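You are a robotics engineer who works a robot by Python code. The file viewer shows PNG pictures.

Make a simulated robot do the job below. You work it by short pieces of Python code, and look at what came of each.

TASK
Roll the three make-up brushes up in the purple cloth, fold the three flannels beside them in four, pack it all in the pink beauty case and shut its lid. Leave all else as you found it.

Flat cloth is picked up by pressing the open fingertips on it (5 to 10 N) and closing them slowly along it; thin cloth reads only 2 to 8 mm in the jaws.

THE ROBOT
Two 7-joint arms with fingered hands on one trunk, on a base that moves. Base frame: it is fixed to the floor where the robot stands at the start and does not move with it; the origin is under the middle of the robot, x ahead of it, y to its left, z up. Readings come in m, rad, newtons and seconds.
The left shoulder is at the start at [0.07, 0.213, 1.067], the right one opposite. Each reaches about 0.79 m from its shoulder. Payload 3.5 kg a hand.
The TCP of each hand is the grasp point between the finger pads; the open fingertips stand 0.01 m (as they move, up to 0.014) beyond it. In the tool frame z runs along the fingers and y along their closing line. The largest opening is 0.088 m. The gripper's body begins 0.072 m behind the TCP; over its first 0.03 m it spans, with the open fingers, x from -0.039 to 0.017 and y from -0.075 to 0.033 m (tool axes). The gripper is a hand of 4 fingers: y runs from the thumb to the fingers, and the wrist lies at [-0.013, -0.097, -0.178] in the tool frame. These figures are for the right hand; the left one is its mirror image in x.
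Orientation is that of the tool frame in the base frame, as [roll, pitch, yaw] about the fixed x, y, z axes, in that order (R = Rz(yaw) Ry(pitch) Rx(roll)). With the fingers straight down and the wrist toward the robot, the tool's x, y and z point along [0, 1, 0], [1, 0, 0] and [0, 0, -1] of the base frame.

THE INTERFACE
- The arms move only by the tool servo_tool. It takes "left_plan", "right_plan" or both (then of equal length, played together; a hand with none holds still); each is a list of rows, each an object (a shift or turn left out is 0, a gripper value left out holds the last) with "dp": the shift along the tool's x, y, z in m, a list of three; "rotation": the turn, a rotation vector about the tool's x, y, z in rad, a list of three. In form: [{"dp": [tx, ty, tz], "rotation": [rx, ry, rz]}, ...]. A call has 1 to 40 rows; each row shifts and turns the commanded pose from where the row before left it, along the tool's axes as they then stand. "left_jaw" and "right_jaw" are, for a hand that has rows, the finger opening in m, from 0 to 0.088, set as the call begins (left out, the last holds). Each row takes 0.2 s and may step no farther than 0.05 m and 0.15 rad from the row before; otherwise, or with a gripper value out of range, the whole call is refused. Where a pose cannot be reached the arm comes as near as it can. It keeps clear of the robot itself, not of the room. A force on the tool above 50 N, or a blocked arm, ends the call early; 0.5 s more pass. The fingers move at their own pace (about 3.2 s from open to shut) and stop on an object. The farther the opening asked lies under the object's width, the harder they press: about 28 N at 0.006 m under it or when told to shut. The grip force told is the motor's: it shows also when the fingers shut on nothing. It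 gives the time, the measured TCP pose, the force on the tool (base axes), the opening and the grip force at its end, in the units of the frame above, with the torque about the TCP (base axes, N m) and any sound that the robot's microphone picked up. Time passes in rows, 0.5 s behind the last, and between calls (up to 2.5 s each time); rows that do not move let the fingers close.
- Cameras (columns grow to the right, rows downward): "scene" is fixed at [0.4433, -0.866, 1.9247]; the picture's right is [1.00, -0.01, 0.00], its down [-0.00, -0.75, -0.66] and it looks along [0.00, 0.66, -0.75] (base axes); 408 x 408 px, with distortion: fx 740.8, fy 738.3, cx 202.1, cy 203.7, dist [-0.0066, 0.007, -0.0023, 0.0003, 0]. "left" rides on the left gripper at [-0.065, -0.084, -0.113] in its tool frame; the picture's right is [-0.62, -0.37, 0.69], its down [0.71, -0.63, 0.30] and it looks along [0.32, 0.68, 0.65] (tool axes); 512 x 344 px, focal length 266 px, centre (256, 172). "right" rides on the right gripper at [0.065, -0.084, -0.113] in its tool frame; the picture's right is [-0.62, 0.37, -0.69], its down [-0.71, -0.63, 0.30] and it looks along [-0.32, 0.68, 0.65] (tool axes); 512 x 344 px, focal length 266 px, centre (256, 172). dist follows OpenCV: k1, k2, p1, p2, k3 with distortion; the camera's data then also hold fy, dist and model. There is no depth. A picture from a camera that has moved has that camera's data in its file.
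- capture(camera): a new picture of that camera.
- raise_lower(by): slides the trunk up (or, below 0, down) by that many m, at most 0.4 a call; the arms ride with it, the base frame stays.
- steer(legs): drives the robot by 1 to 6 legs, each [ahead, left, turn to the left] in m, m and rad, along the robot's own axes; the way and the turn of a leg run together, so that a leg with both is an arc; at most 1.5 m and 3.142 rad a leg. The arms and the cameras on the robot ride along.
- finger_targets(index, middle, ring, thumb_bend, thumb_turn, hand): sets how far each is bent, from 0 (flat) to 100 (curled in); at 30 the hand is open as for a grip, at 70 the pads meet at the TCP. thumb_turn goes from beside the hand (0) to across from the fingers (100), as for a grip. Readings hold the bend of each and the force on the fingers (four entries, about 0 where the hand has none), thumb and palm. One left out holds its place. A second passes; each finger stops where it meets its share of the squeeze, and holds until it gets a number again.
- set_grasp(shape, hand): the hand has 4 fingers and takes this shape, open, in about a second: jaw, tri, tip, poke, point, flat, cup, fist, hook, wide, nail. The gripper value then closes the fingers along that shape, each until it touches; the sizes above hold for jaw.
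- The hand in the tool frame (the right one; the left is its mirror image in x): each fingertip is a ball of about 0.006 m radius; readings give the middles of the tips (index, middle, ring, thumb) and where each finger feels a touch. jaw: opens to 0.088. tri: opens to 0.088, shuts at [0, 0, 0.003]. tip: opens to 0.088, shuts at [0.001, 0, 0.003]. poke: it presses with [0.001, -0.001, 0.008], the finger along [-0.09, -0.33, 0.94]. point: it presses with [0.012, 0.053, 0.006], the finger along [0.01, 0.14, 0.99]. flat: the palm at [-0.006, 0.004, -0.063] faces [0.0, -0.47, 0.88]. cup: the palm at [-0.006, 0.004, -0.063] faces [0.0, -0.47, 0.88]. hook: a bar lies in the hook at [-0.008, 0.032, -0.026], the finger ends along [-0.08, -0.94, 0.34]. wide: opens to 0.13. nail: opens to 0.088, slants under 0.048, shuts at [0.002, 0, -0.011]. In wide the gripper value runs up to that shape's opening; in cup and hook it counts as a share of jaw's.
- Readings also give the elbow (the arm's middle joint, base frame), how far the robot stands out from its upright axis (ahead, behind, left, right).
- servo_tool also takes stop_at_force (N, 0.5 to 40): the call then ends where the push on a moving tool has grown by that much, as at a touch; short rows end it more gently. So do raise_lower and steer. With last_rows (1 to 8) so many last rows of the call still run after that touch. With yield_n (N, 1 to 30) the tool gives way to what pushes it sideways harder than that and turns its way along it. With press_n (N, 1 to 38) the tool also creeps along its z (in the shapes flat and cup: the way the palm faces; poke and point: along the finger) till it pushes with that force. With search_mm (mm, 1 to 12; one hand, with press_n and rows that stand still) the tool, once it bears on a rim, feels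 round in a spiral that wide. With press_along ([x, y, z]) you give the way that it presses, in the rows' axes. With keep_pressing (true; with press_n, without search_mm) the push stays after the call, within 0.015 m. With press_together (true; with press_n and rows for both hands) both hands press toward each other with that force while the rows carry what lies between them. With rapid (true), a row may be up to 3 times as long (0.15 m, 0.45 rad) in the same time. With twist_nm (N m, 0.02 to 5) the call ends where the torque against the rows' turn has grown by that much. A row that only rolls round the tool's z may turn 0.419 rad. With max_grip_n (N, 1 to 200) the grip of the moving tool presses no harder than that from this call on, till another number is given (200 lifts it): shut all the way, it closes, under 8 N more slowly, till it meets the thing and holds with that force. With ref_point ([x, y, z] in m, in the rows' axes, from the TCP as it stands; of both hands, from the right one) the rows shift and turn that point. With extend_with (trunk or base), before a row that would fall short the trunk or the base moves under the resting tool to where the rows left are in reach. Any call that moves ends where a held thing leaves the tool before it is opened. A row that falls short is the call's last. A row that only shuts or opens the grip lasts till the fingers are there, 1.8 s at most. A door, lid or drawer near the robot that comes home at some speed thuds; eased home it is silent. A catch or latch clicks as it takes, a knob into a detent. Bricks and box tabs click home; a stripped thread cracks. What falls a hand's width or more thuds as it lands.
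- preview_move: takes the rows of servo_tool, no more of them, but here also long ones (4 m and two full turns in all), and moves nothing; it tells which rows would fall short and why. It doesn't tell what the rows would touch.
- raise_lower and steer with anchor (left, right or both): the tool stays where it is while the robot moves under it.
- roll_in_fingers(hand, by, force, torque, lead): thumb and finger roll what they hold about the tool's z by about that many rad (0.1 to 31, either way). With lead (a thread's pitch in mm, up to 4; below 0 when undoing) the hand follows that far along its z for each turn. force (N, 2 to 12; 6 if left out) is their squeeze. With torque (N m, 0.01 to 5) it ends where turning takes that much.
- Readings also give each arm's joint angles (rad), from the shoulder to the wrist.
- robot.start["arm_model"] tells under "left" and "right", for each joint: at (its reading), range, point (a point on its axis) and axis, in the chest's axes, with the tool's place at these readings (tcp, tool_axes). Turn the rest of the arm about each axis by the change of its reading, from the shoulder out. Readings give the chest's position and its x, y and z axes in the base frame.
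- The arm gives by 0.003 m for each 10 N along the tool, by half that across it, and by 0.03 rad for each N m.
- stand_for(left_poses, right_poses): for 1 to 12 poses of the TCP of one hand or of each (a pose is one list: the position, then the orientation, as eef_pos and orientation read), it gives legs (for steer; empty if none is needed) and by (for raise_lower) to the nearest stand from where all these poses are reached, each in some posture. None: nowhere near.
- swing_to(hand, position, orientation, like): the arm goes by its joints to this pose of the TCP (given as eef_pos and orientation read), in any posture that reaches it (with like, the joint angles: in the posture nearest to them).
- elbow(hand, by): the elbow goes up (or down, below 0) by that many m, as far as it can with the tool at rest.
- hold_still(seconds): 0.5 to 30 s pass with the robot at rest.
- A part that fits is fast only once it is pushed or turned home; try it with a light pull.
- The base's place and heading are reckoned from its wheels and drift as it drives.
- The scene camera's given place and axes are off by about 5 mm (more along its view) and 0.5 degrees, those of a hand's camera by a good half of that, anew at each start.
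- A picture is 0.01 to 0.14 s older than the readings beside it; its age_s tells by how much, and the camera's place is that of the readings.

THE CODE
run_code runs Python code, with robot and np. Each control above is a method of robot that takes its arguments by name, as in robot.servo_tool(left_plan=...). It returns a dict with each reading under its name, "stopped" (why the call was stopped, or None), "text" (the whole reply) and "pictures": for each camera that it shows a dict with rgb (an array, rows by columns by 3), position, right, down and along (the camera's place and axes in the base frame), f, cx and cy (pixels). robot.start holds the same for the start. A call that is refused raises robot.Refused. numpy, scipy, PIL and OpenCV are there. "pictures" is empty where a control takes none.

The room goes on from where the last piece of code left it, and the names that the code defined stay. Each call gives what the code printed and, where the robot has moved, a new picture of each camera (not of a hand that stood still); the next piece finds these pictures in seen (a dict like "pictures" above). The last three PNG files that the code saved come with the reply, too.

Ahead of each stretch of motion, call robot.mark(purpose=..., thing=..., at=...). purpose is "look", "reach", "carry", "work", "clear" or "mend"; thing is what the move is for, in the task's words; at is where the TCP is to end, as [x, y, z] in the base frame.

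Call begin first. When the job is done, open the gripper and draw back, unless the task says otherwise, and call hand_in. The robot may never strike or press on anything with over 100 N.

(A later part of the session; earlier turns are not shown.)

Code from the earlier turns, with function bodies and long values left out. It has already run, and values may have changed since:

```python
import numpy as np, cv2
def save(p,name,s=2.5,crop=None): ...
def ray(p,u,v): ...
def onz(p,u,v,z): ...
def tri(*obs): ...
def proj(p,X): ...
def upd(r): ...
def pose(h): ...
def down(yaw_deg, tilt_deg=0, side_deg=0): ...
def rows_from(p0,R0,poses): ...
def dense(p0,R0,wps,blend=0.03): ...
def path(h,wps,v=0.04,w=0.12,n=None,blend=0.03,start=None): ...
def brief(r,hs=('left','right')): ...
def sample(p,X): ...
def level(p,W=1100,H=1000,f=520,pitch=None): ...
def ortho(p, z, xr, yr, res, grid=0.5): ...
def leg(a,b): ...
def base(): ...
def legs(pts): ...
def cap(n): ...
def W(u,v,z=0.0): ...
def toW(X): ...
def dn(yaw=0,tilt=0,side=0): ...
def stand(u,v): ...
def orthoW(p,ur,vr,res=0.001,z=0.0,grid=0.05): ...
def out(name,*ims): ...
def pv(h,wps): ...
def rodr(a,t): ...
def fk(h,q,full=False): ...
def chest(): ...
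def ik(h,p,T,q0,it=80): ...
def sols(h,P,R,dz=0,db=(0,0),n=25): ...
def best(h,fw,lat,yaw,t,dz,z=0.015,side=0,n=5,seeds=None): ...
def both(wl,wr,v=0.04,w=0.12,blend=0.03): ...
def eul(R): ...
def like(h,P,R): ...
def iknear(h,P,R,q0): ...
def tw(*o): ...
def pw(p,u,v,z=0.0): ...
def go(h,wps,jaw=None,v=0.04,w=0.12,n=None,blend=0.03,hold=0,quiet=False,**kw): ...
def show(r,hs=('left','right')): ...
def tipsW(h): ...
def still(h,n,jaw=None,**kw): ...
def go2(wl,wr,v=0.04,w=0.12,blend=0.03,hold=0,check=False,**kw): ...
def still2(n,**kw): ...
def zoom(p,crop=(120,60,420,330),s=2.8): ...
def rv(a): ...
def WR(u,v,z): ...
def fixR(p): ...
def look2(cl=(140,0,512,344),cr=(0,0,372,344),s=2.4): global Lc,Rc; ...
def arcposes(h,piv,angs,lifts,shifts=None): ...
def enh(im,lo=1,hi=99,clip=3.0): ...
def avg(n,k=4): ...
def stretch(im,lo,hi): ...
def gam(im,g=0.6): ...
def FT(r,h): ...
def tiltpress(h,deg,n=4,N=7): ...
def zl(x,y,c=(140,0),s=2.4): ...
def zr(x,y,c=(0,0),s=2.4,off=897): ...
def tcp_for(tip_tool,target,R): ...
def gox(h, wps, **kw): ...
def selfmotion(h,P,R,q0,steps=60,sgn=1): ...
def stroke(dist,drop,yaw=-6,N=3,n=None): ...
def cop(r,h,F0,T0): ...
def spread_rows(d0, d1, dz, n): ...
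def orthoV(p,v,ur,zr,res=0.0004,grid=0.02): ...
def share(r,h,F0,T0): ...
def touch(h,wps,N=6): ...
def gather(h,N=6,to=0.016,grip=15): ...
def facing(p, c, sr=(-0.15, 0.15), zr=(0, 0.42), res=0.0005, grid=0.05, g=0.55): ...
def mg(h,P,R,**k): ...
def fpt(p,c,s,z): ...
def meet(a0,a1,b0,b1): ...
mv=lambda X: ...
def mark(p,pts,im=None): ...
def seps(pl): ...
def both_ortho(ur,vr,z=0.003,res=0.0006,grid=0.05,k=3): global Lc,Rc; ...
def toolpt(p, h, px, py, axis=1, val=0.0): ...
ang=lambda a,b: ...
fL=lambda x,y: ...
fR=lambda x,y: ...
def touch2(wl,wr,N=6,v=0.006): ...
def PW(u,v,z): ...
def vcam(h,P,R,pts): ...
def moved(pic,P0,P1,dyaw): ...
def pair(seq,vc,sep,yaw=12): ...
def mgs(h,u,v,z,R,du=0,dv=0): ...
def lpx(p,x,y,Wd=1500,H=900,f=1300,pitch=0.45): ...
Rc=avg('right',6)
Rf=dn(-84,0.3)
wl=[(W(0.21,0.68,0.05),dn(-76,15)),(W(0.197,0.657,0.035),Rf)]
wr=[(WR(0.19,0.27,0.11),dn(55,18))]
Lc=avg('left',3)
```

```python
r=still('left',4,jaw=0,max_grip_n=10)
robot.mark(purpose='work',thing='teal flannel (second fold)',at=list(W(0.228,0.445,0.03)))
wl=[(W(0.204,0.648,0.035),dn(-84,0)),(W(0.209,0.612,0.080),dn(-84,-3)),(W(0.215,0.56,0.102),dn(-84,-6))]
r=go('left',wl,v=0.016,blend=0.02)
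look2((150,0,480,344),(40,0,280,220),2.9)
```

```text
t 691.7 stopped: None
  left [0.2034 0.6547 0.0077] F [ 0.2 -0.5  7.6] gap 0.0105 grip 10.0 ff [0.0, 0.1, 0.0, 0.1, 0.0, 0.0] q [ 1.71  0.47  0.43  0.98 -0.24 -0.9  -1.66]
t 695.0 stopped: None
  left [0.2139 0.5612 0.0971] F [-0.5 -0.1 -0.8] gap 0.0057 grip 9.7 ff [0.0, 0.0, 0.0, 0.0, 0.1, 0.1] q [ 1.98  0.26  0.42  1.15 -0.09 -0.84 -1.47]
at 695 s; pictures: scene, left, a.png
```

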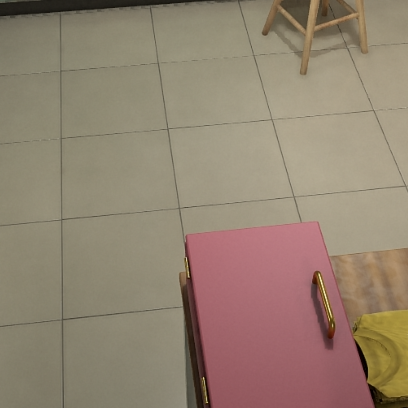

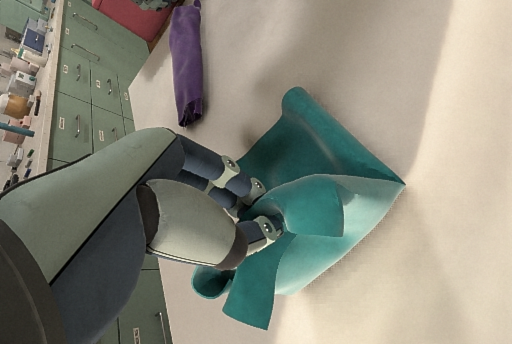

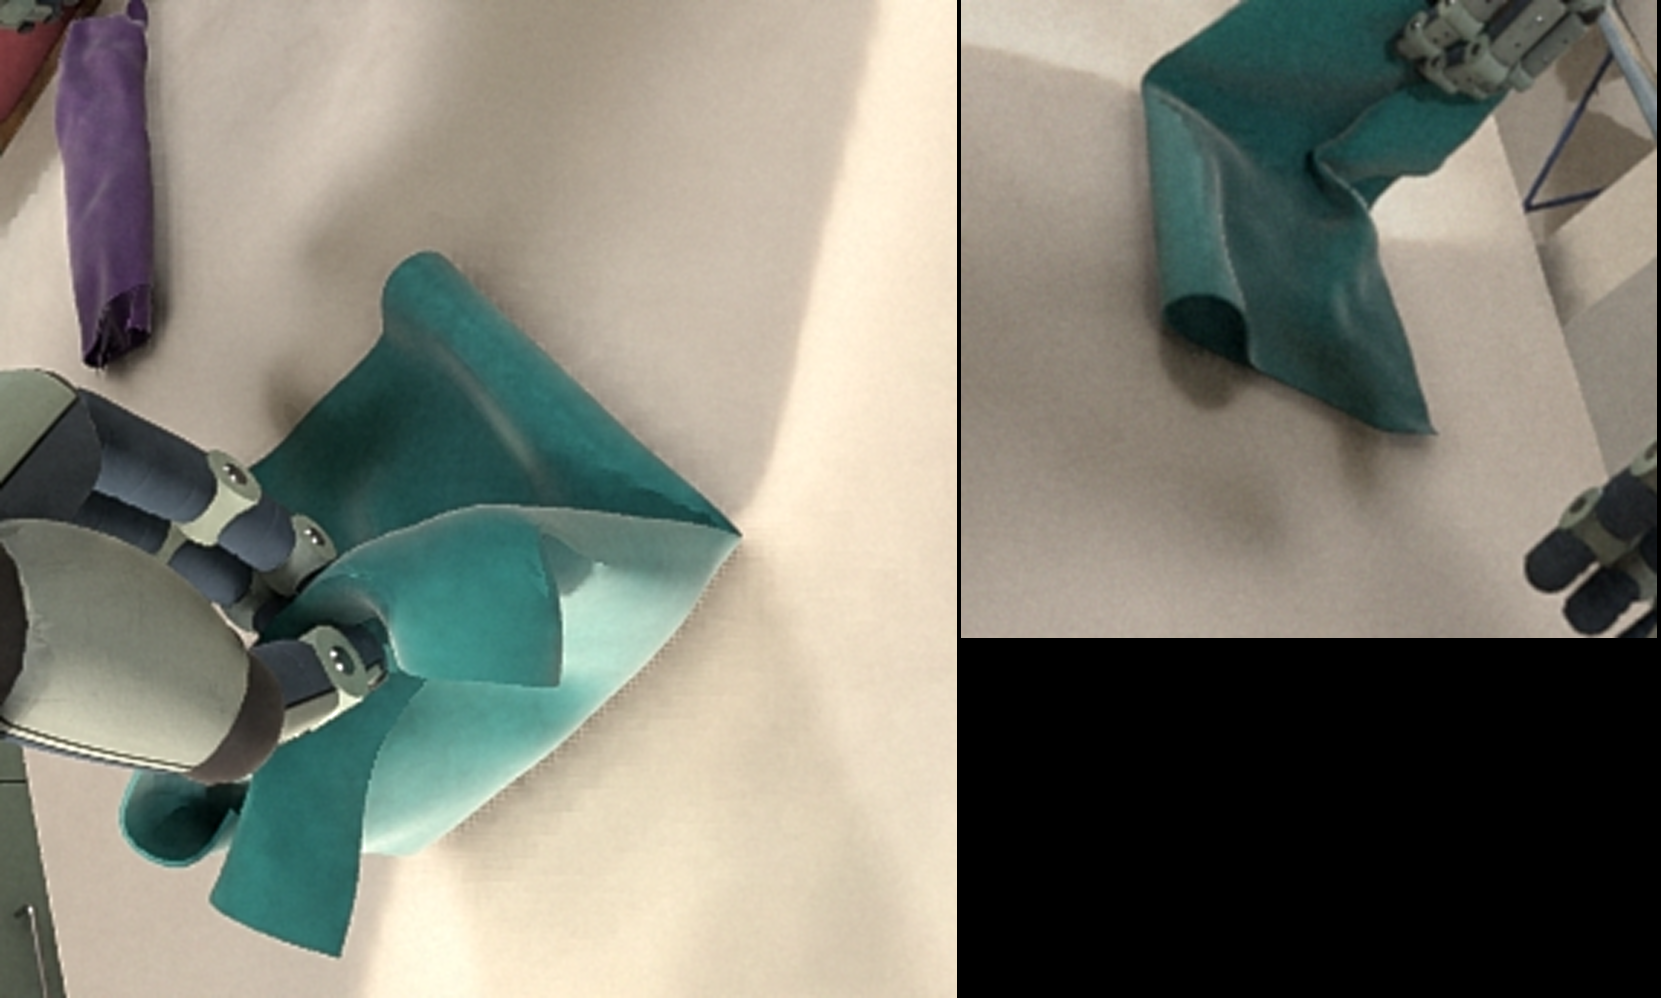

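```python
print('far right',pw(Rc,203.4,149.3,0.004),'edge',pw(Rc,40+(1250-961)/2.9,365/2.9,0.003),'loop',pw(Rc,40+(1175-961)/2.9,333/2.9,0.003))
print('kink',tw((Lc,150+741/2.9,535/2.9),(Rc,40+(1143-961)/2.9,85/2.9)))
out('b.png',gam(orthoW(Lc,(0.1,0.34),(0.38,0.68),0.0004,0.004)),gam(orthoW(Rc,(0.1,0.34),(0.38,0.68),0.0004,0.004)))
```

```text
far right [0.2902 0.4396 0.004 ] edge [0.1964 0.4292 0.003 ] loop [0.1685 0.4279 0.003 ]
kink (array([0.1506, 0.5613, 0.0033]), [0.0004, 0.0004])
at 695 s; pictures: b.png
```

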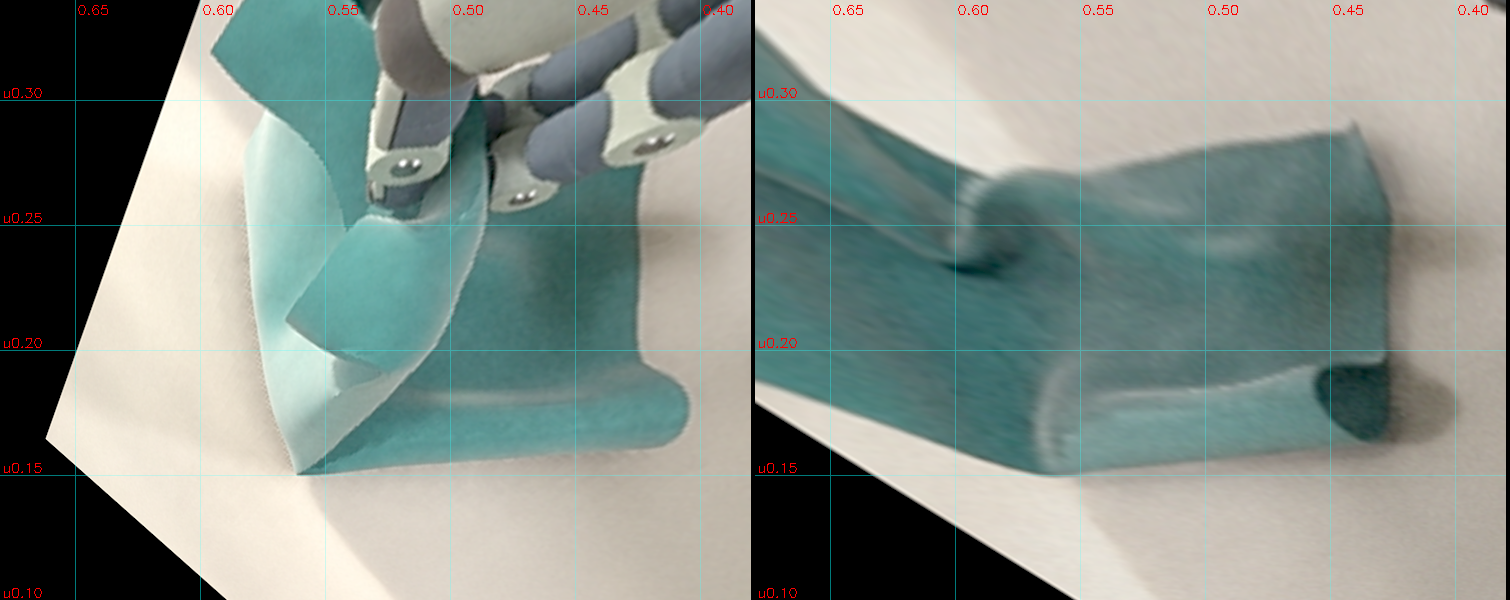

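```python
wl=[(W(0.218,0.508,0.088),dn(-84,-10)),(W(0.219,0.472,0.056),dn(-83,-16)),(W(0.219,0.461,0.032),dn(-83,-19))]
print(robot.preview_move(left_plan=path('left',wl,v=0.012))['text'][:200])
r=go('left',wl,v=0.012,blend=0.02)
look2((150,0,480,344),(40,0,280,220),2.9)
both_ortho((0.1,0.34),(0.38,0.64),z=0.015,res=0.0004)
```

```text
every row is in reach
left fingertips at the last pose, as now bent (base frame): [[0.661, -0.883, 0.869], [0.647, -0.887, 0.869], [0.634, -0.892, 0.873], [0.66, -0.895, 0.875]]
t 698.1 stopped: None
  left [0.2187 0.461  0.0314] F [-0.5 -0.3 -0.8] gap 0.0057 grip 9.6 ff [0.0, 0.0, 0.1, 0.0, 0.0, 0.0] q [ 1.77 -0.14  0.38  0.83  0.06 -0.85 -1.32]
at 698 s; pictures: scene, left, a.png, b.png
```

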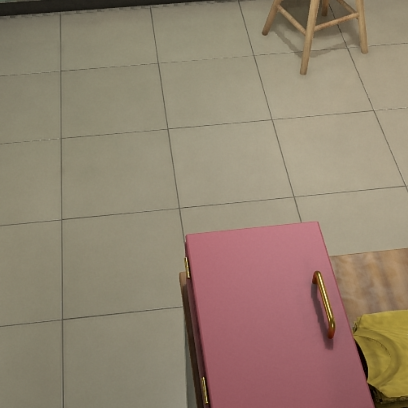

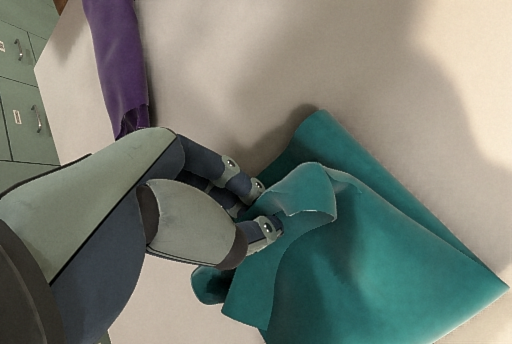

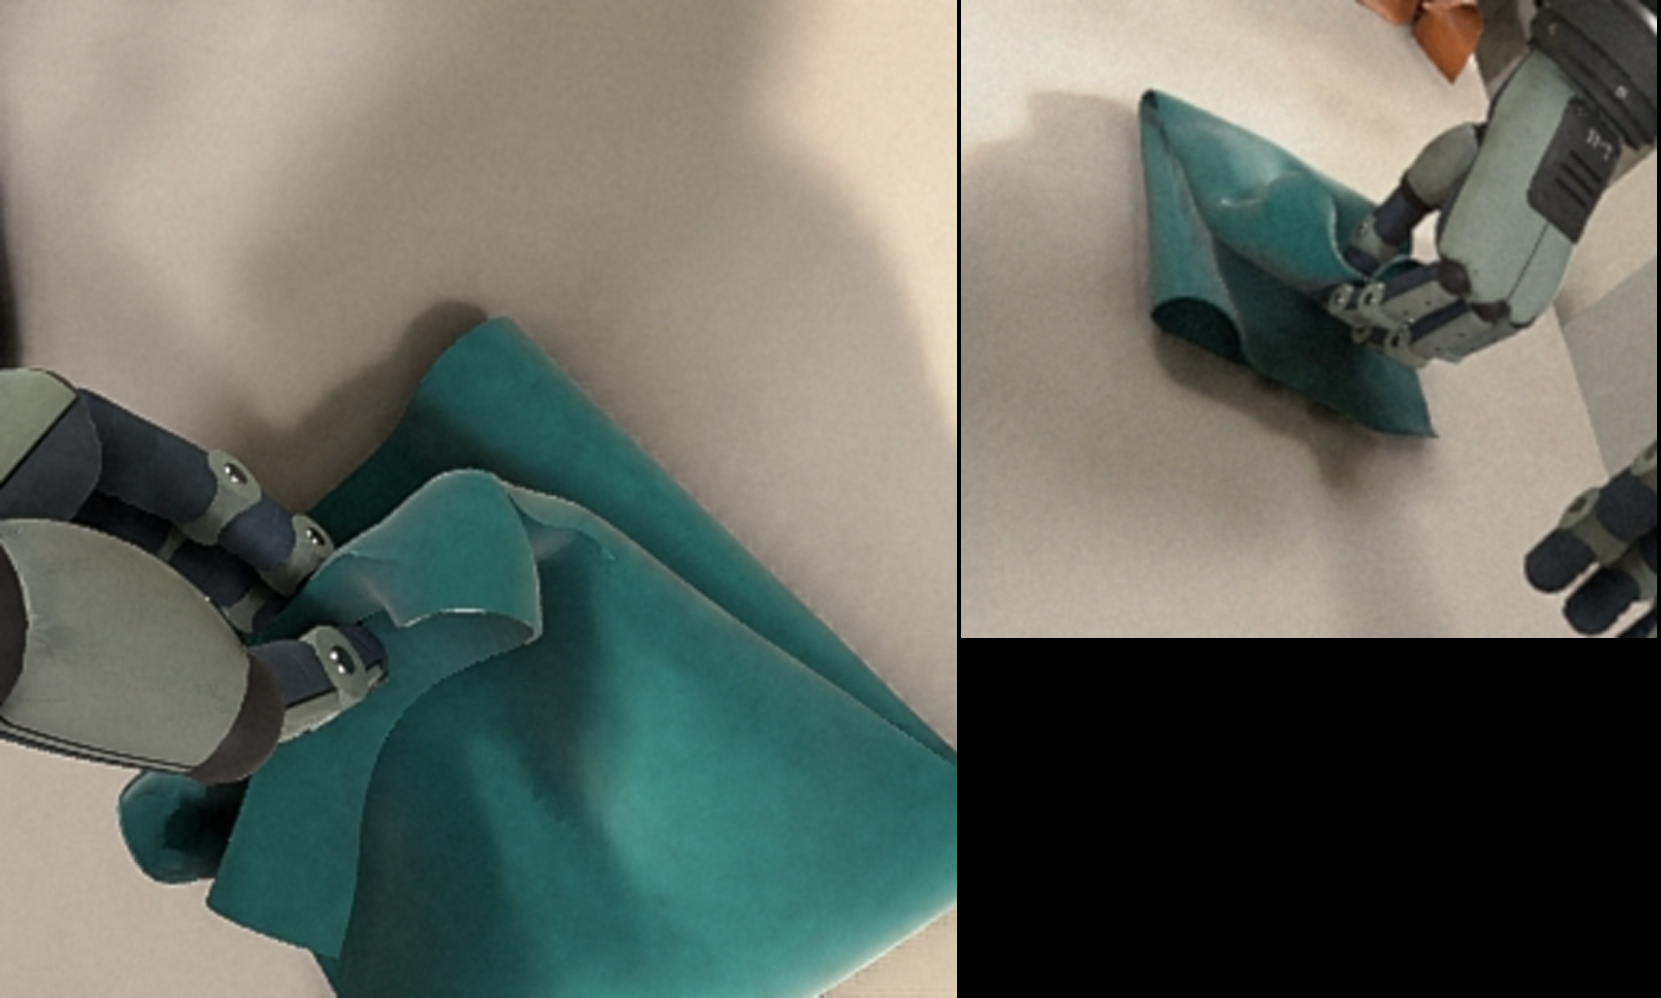

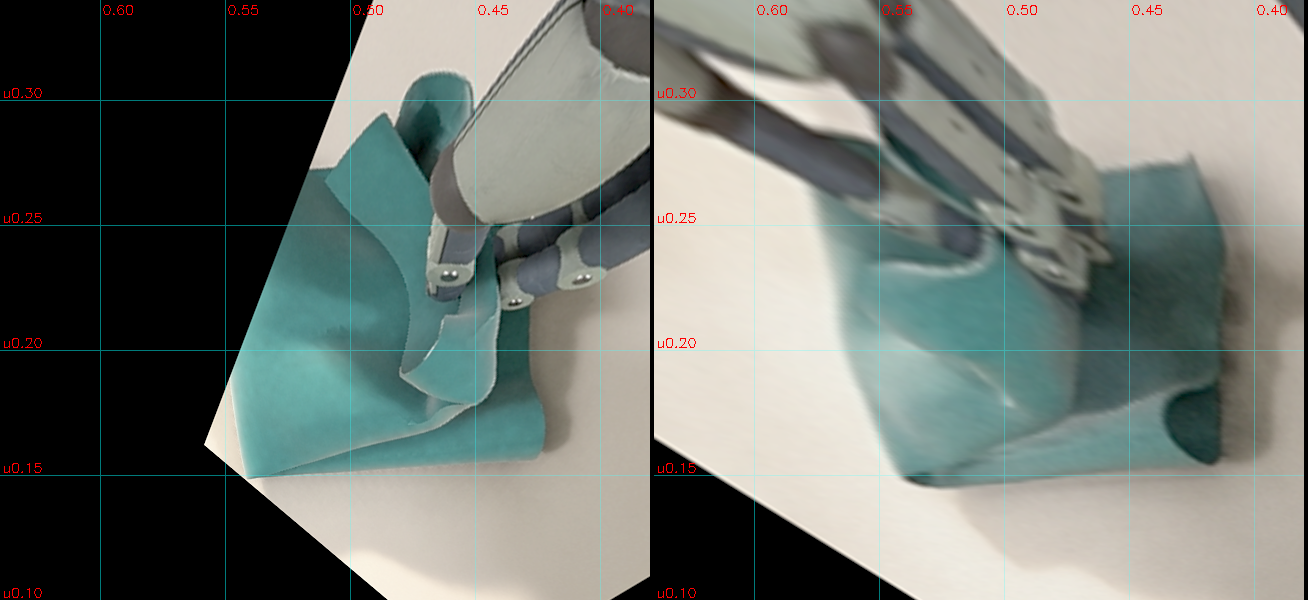

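```python
Rq=dn(-83,-19)
r=go('left',[(W(0.208,0.458,0.025),Rq)],v=0.008)
robot.mark(purpose='clear',thing='teal flannel',at=list(W(0.2,0.50,0.085)))
r=gox('left',[(W(0.208,0.452,0.028),Rq)],n=5,jaw=0.036)
r=gox('left',[(W(0.208,0.455,0.06),dn(-83,-14)),(W(0.205,0.49,0.09),dn(-83,-8))],v=0.02)
look2((150,0,480,344),(40,0,280,220),2.9)
both_ortho((0.1,0.34),(0.38,0.64),z=0.015,res=0.0004)
```

```text
t 699.2 stopped: None
  left [0.2083 0.4586 0.0247] F [-0.5 -0.2 -0.6] gap 0.0057 grip 9.8 ff [0.1, 0.0, 0.0, 0.0, 0.0, 0.1] q [ 1.8  -0.13  0.38  0.92  0.07 -0.78 -1.3 ]
t 700.5 stopped: None
  left [0.2076 0.4518 0.0278] F [-0.7 -0.4 -0.7] gap 0.0346 grip 0.1 ff [0.0, 0.0, 0.0, 0.0, 0.1, 0.1] q [ 1.8  -0.14  0.39  0.92  0.07 -0.78 -1.3 ]
t 702.3 stopped: None
  left [0.2055 0.4895 0.0906] F [-0.5 -0.3 -0.9] gap 0.0348 grip 0.2 ff [0.0, 0.0, 0.0, 0.1, 0.1, 0.0] q [ 1.98  0.11  0.45  1.17 -0.06 -0.74 -1.34]
at 702 s; pictures: scene, left, a.png, b.png
```

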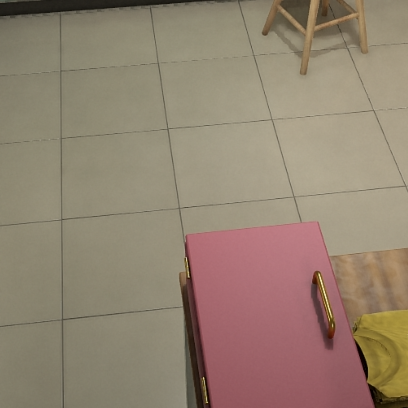

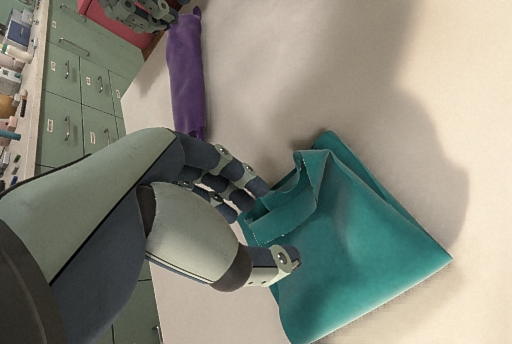

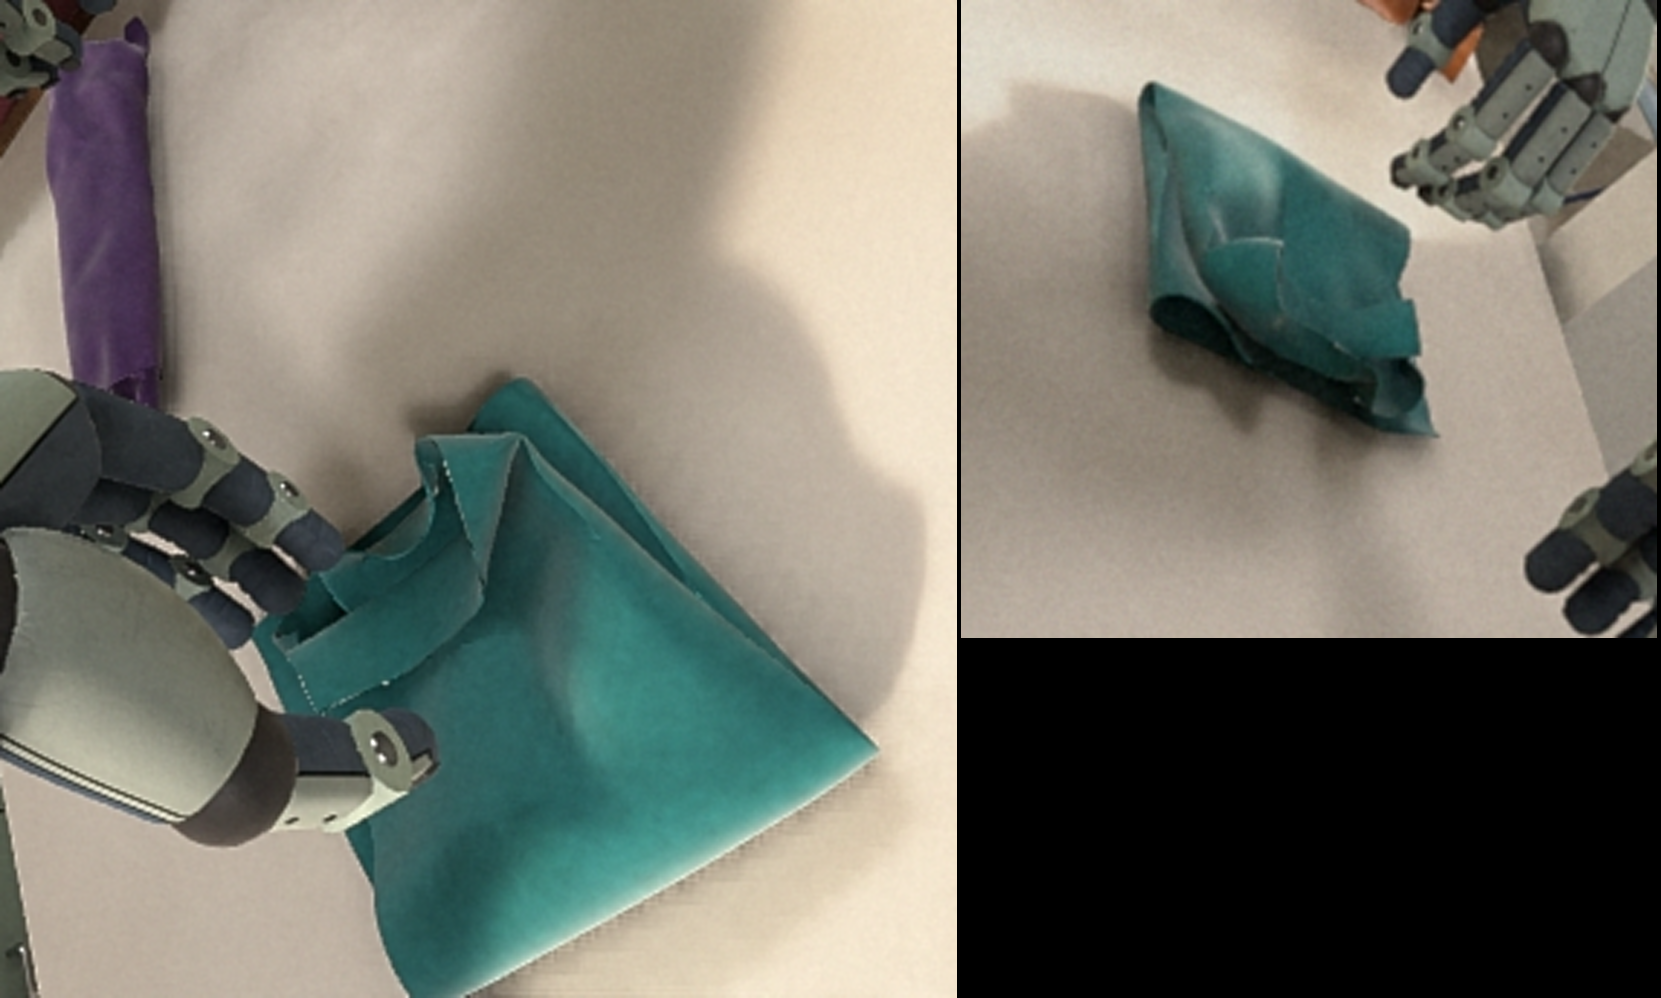

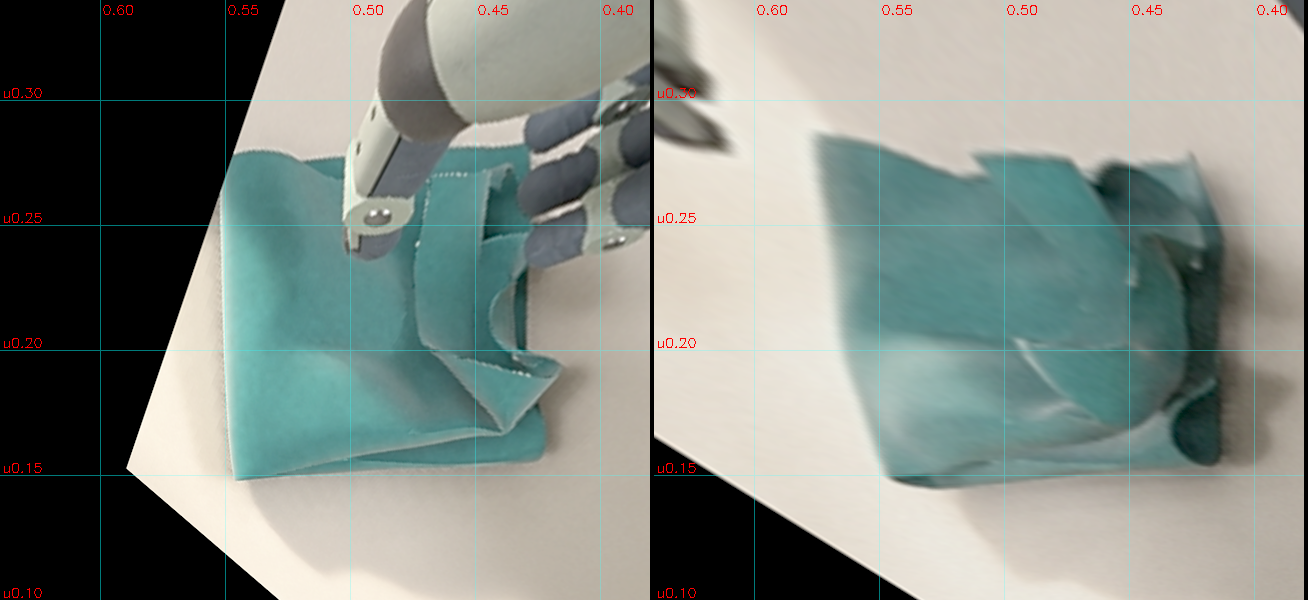

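```python
print('strip corner',tw((Lc,261,245.5),(Rc,191.4,102.8)))
print('crest corner',tw((Lc,150+272/2.9,637/2.9),(Rc,40+(1420-961)/2.9,355/2.9)))
print('near top',tw((Lc,150+440/2.9,455/2.9),(Rc,40+(1282-961)/2.9,243/2.9)))
print('kink',tw((Lc,150+879/2.9,748/2.9),(Rc,40+(1150-961)/2.9,84/2.9)))
Rt=dn(-83,24);th=np.array([0,-0.046,0.001])
for v in (0.47,0.41):
    P=tcp_for(th,W(0.24,v,0.018),Rt);print(toW(P).round(3),mg('left',P,Rt))
```

```text
strip corner (array([0.2522, 0.4774, 0.0339]), [0.0022, 0.0022])
crest corner (array([0.259 , 0.4478, 0.033 ]), [0.002, 0.002])
near top (array([0.1813, 0.4448, 0.0454]), [0.0002, 0.0002])
kink (array([0.1485, 0.546 , 0.0134]), [0.0007, 0.0007])
[0.245 0.429 0.038] (0.57, array([ 1.41,  0.17,  0.92,  0.63, -0.28, -0.89, -1.51]))
[0.245 0.369 0.038] (0.37, array([ 1.33, -0.03,  0.83,  0.36, -0.42, -0.91, -1.31]))
at 702 s; pictures: none, as the robot has not moved
```

```python
def PT(u,v,z): return tcp_for(th,W(u,v,z),Rt)
robot.mark(purpose='work',thing='teal flannel (smooth the top edge)',at=list(PT(0.24,0.42,0.024)))
wl=[(PT(0.228,0.478,0.06),Rt),(PT(0.230,0.473,0.042),Rt)]
wr=[(WR(0.13,0.25,0.115),dn(48,18))]
r=go2(wl,wr,v=0.02,check=True,left_jaw=0.08,blend=0.01,hold=2)
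print(tipsW('left').round(3))
r=go('left',[(PT(0.230,0.472,0.020),Rt),(PT(0.231,0.462,0.020),Rt),(PT(0.233,0.448,0.020),Rt)],v=0.007,blend=0.004,stop_at_force=3)
look2((150,0,480,344),(40,0,280,220),2.9)
```

```text
t 704.6 stopped: None
  left [0.2349 0.4327 0.0608] F [-0.1 -0.2 -1.1] gap 0.0805 grip 0.0 ff [0.1, 0.0, 0.0, 0.1, 0.1, 0.0] q [ 1.54  0.24  0.78  0.84 -0.41 -0.78 -1.39]
  right [0.1211 0.2507 0.1078] F [0.7 0.6 0.7] gap 0.0232 grip 0.1 ff [0.1, 0.0, 0.0, 0.0, 0.0, 0.0] q [ 1.03  1.2   2.04  2.02  0.65  0.06 -1.76]
[[0.235 0.389 0.075]
 [0.248 0.391 0.076]
 [0.263 0.393 0.079]
 [0.23  0.474 0.04 ]]
t 707.5 stopped: None
  left [0.2386 0.4064 0.0404] F [ 0.   0.2 -1.2] gap 0.0805 grip 0.1 ff [0.0, 0.1, 0.0, 0.0, 0.0, 0.0] q [ 1.44  0.15  0.82  0.68 -0.4  -0.81 -1.39]
at 708 s; pictures: scene, right, left, a.png
```

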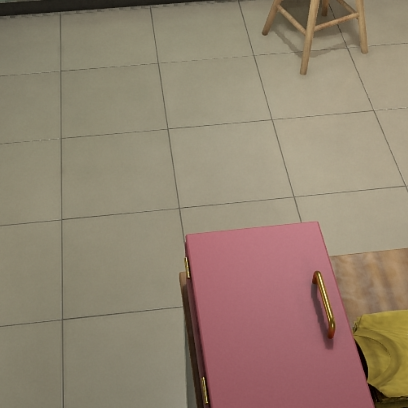

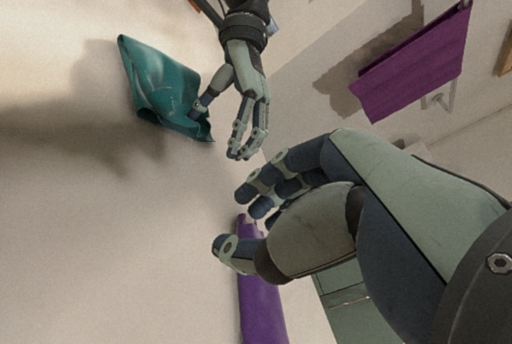

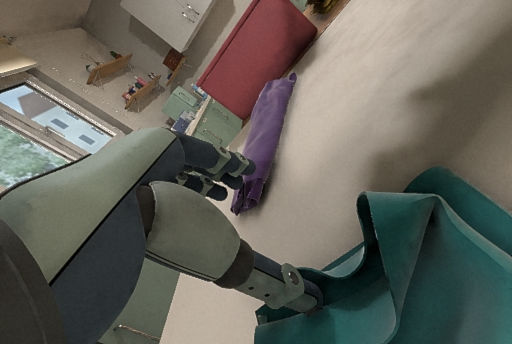

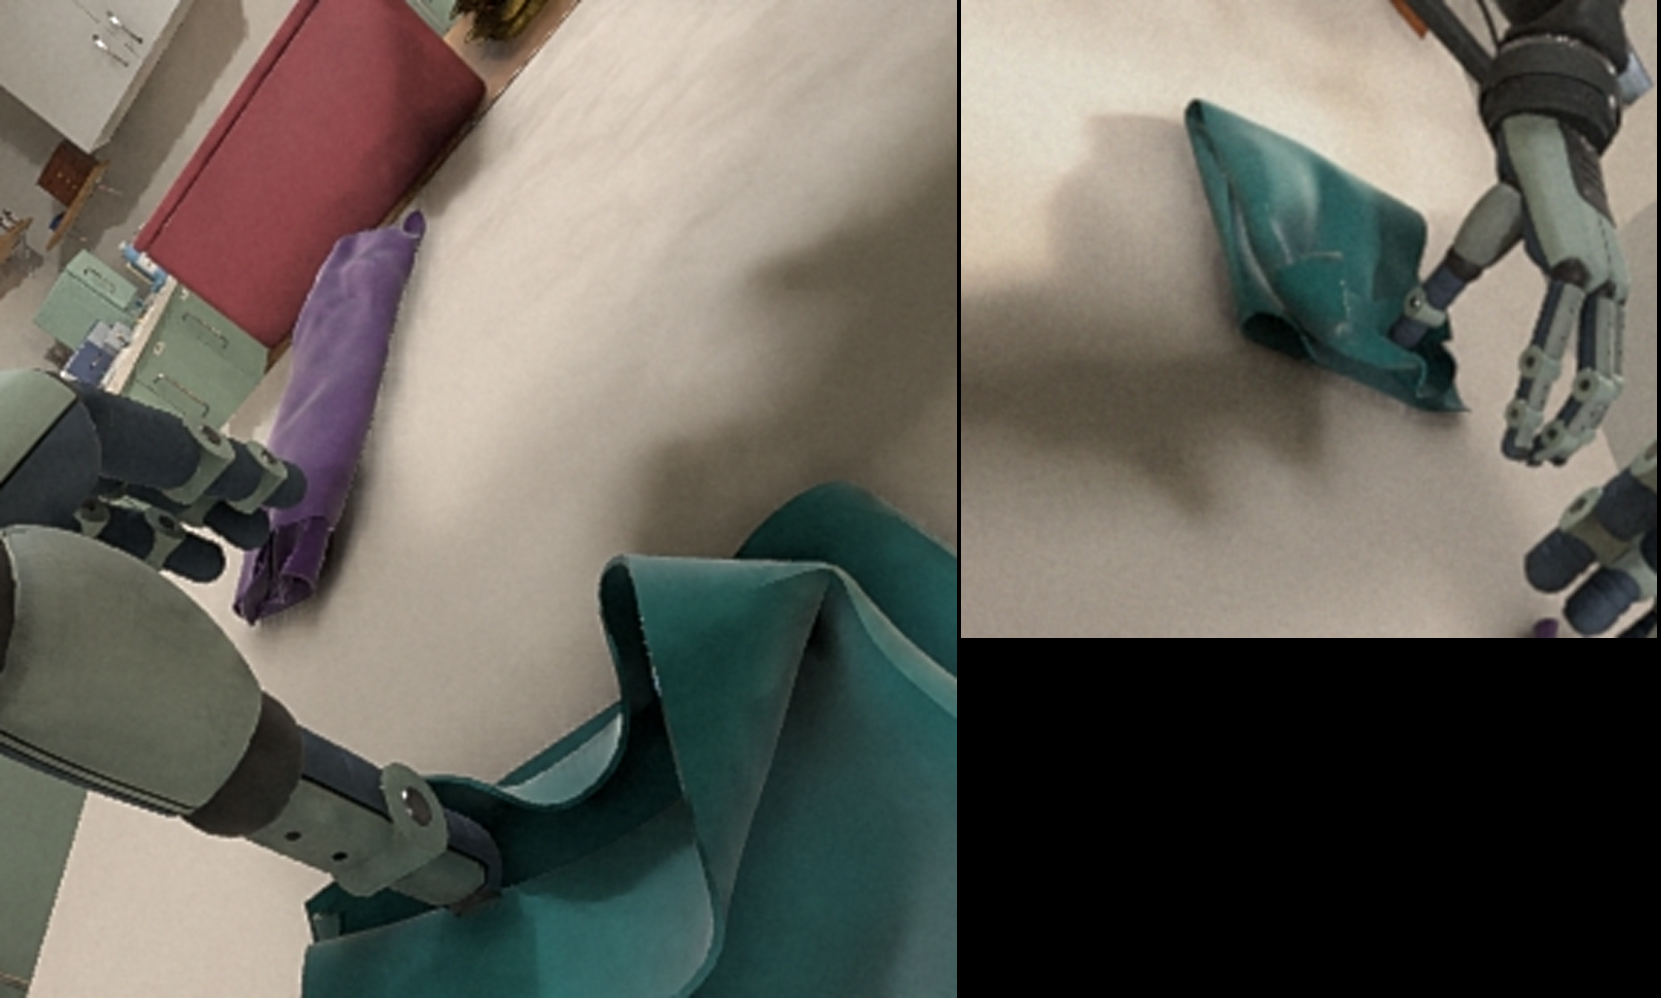

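```python
wl=[(PT(0.234,0.432,0.020),Rt),(PT(0.234,0.430,0.045),Rt),(PT(0.230,0.497,0.048),Rt),(PT(0.229,0.497,0.018),Rt),(PT(0.231,0.47,0.017),Rt)]
r=go('left',wl,v=0.012,blend=0.006)
look2((150,0,480,344),(40,0,280,220),2.9)
```

```text
t 710.8 stopped: None
  left [0.2352 0.429  0.0363] F [-0.1  0.  -1.3] gap 0.0805 grip 0.1 ff [0.0, 0.0, 0.0, 0.1, 0.1, 0.1] q [ 1.46  0.2   0.77  0.74 -0.44 -0.79 -1.39]
at 711 s; pictures: scene, left, a.png
```

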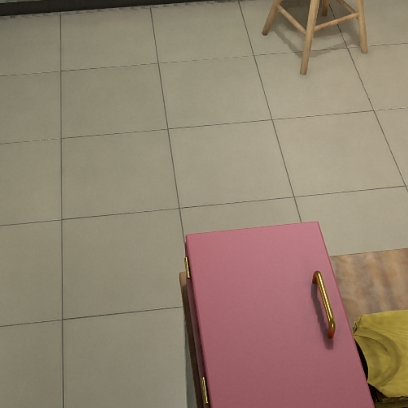

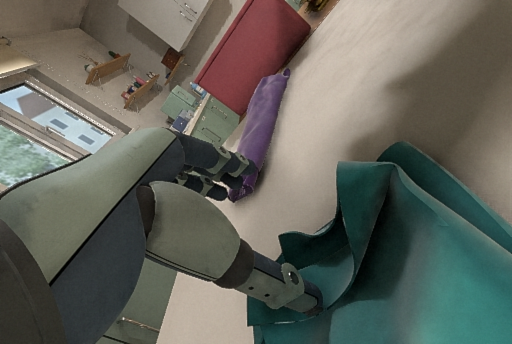

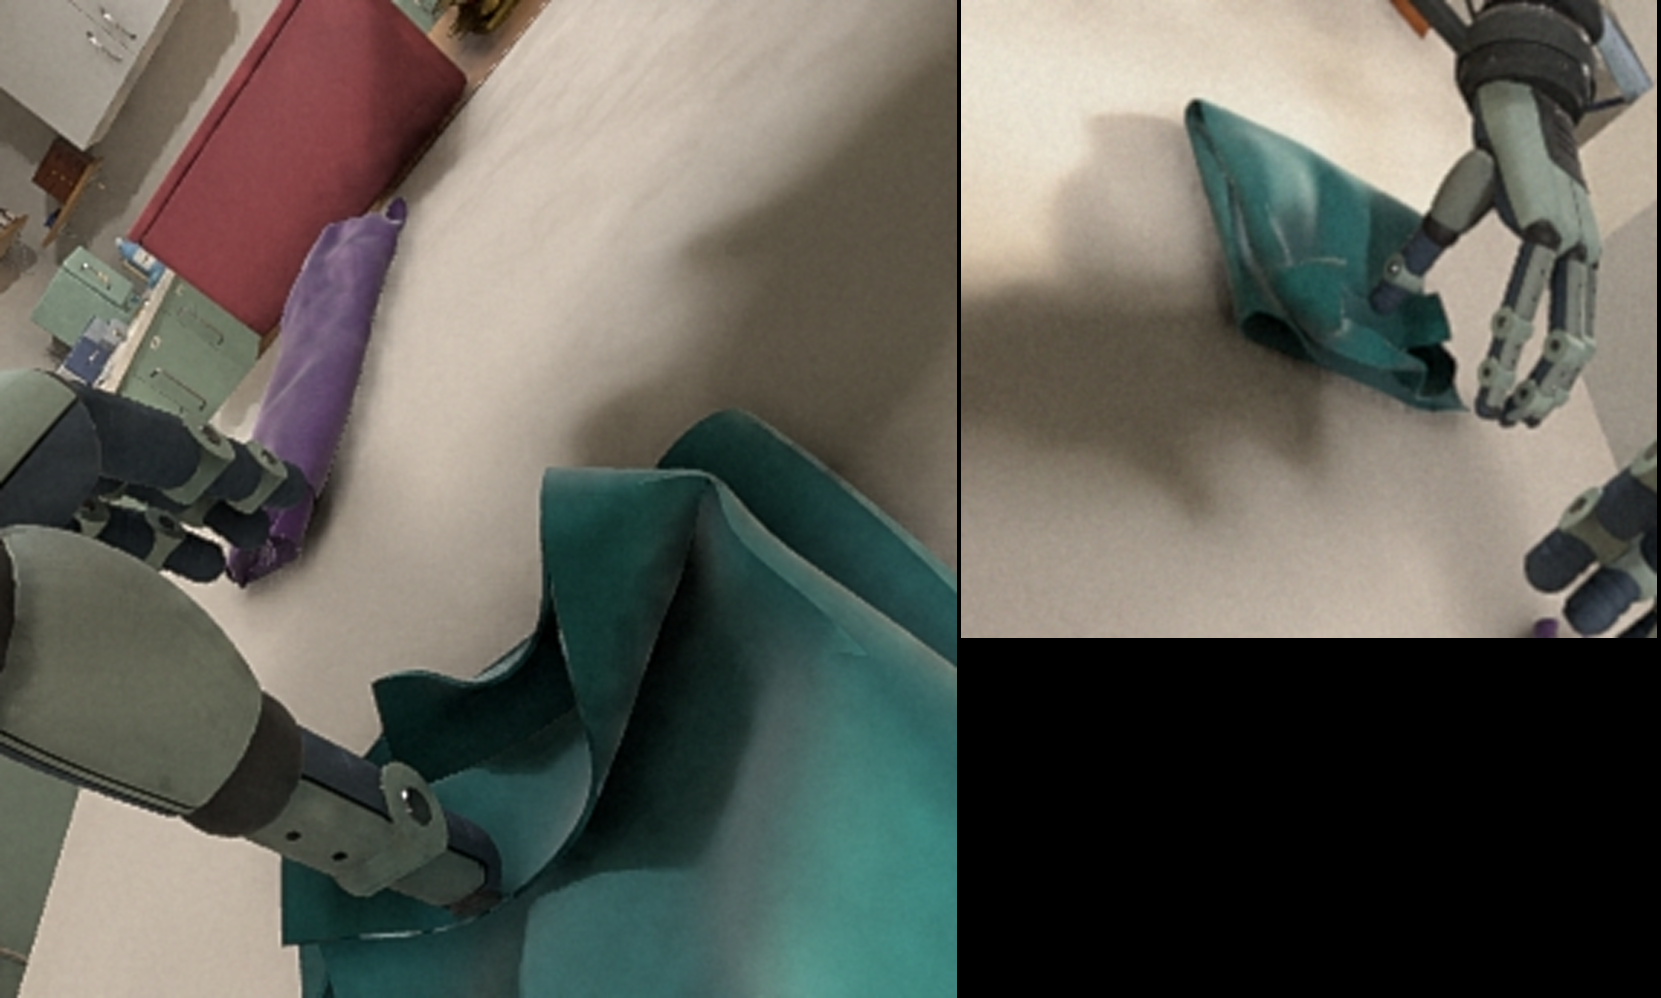

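```python
r=go('left',[(PT(0.231,0.471,0.005),Rt)],v=0.004,stop_at_force=0.8)
t=tipsW('left')[3];print(t)
z=t[2]+0.001
r=go('left',[(PT(0.231,0.466,z),Rt),(PT(0.233,0.445,z),Rt)],v=0.006,blend=0.003)
look2((150,0,480,344),(40,0,280,220),2.9)
```

```text
t 712.2 stopped: stopped in row 4 (left hand): the force on the tool changed by as much as was asked; the commanded pose now lies on the row's line, as far along as the tool got
  left [0.2365 0.4293 0.0309] F [-0.1  0.4 -0.2] gap 0.0805 grip 0.0 ff [0.0, 0.0, 0.0, 0.0, 0.1, 0.0] q [ 1.44  0.19  0.79  0.7  -0.44 -0.82 -1.39]
[0.232  0.4708 0.0095]
t 713.8 stopped: None
  left [0.2376 0.4037 0.0305] F [-0.3  0.5 -0.1] gap 0.0794 grip 0.0 ff [0.1, 0.0, 0.1, 0.0, 0.0, 0.0] q [ 1.41  0.12  0.81  0.63 -0.41 -0.82 -1.38]
at 714 s; pictures: scene, left, a.png
```

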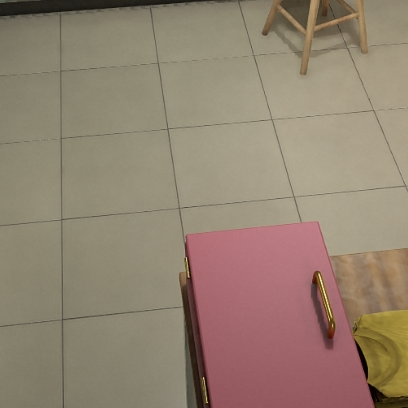

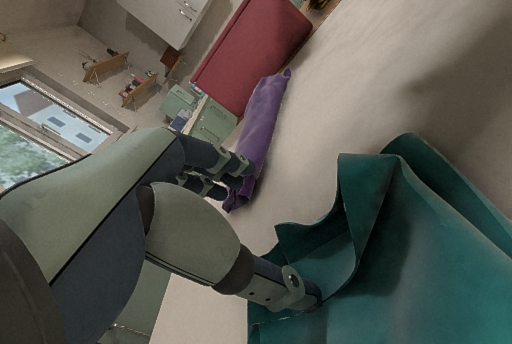

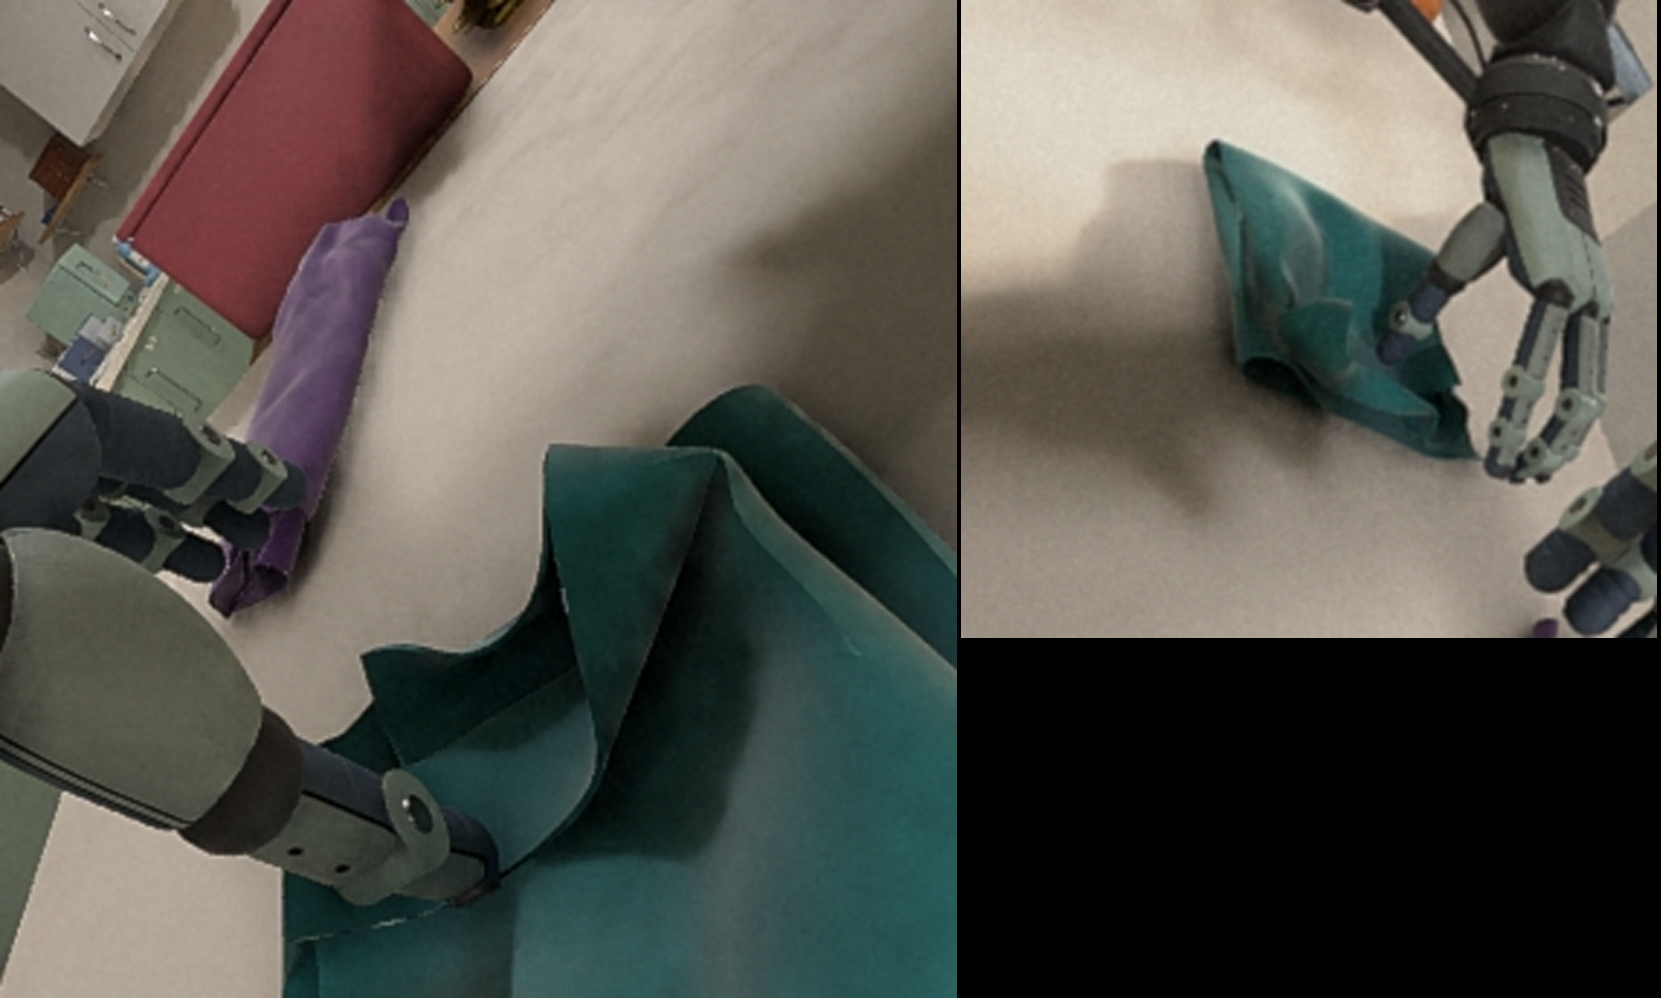

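```python
Rp=dn(-80,28);Rk=dn(72,20)
thc=np.array([0,-0.009,0.003])
def PP(u,v,z): return tcp_for(thc,W(u,v,z),Rp)
def PK(u,v,z): return tcp_for(thc,WR(u,v,z),Rk)
print(mg('right',PK(0.24,0.447,0.01),Rk),mg('right',PK(0.26,0.385,0.01),Rk))
robot.mark(purpose='mend',thing='teal flannel (smooth the top edge)',at=list(PK(0.24,0.447,0.012)))
wl=[(PT(0.233,0.446,0.045),Rt),(PP(0.226,0.50,0.05),Rp)]
wr=[(WR(0.19,0.32,0.10),dn(60,19)),(PK(0.232,0.39,0.06),Rk)]
print(seps(both(wl,wr,v=0.012)))
r=go2(wl,wr,v=0.012,check=True,left_jaw=0.005,right_jaw=0.005,blend=0.01)
r=go('left',[(PP(0.226,0.502,0.006),Rp)],v=0.006,stop_at_force=3.5)
look2((150,0,480,344),(40,0,380,344),2.8)
both_ortho((0.12,0.32),(0.36,0.58),z=0.015,res=0.0003,grid=0.02)
```

```text
(0.69, array([ 1.33,  0.29,  1.36,  0.94,  0.31, -0.46, -1.94])) (0.73, array([ 1.4 ,  0.33,  1.1 ,  0.84,  0.05, -0.65, -1.75]))
[0.199 0.188 0.174 0.163 0.155 0.147 0.141 0.135 0.13  0.125 0.12  0.115 0.111 0.107 0.104 0.101 0.098 0.097]
t 718.4 stopped: None
  left [0.2267 0.4931 0.0561] F [-0.1  0.  -1.3] gap 0.0062 grip 0.1 ff [0.1, 0.0, 0.0, 0.0, 0.1, 0.0] q [ 1.54  0.41  0.72  0.96 -0.56 -0.75 -1.39]
  right [0.2257 0.397  0.0588] F [0.6 0.6 0.6] gap 0.0043 grip 0.0 ff [0.1, 0.0, 0.0, 0.0, 0.0, 0.1] q [ 1.25  0.49  1.8   1.13  0.73 -0.35 -2.2 ]
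t 721.3 stopped: stopped in row 9 (left hand): the force on the tool changed by as much as was asked; the commanded pose now lies on the row's line, as far along as the tool got
  left [0.2279 0.4956 0.0157] F [-0.  -0.2  1. ] gap 0.0046 grip 0.0 ff [0.0, 0.0, 0.0, 0.0, 0.1, 0.1] q [ 1.39  0.36  0.78  0.78 -0.58 -0.81 -1.41]
at 721 s; pictures: scene, right, left, a.png, b.png
```

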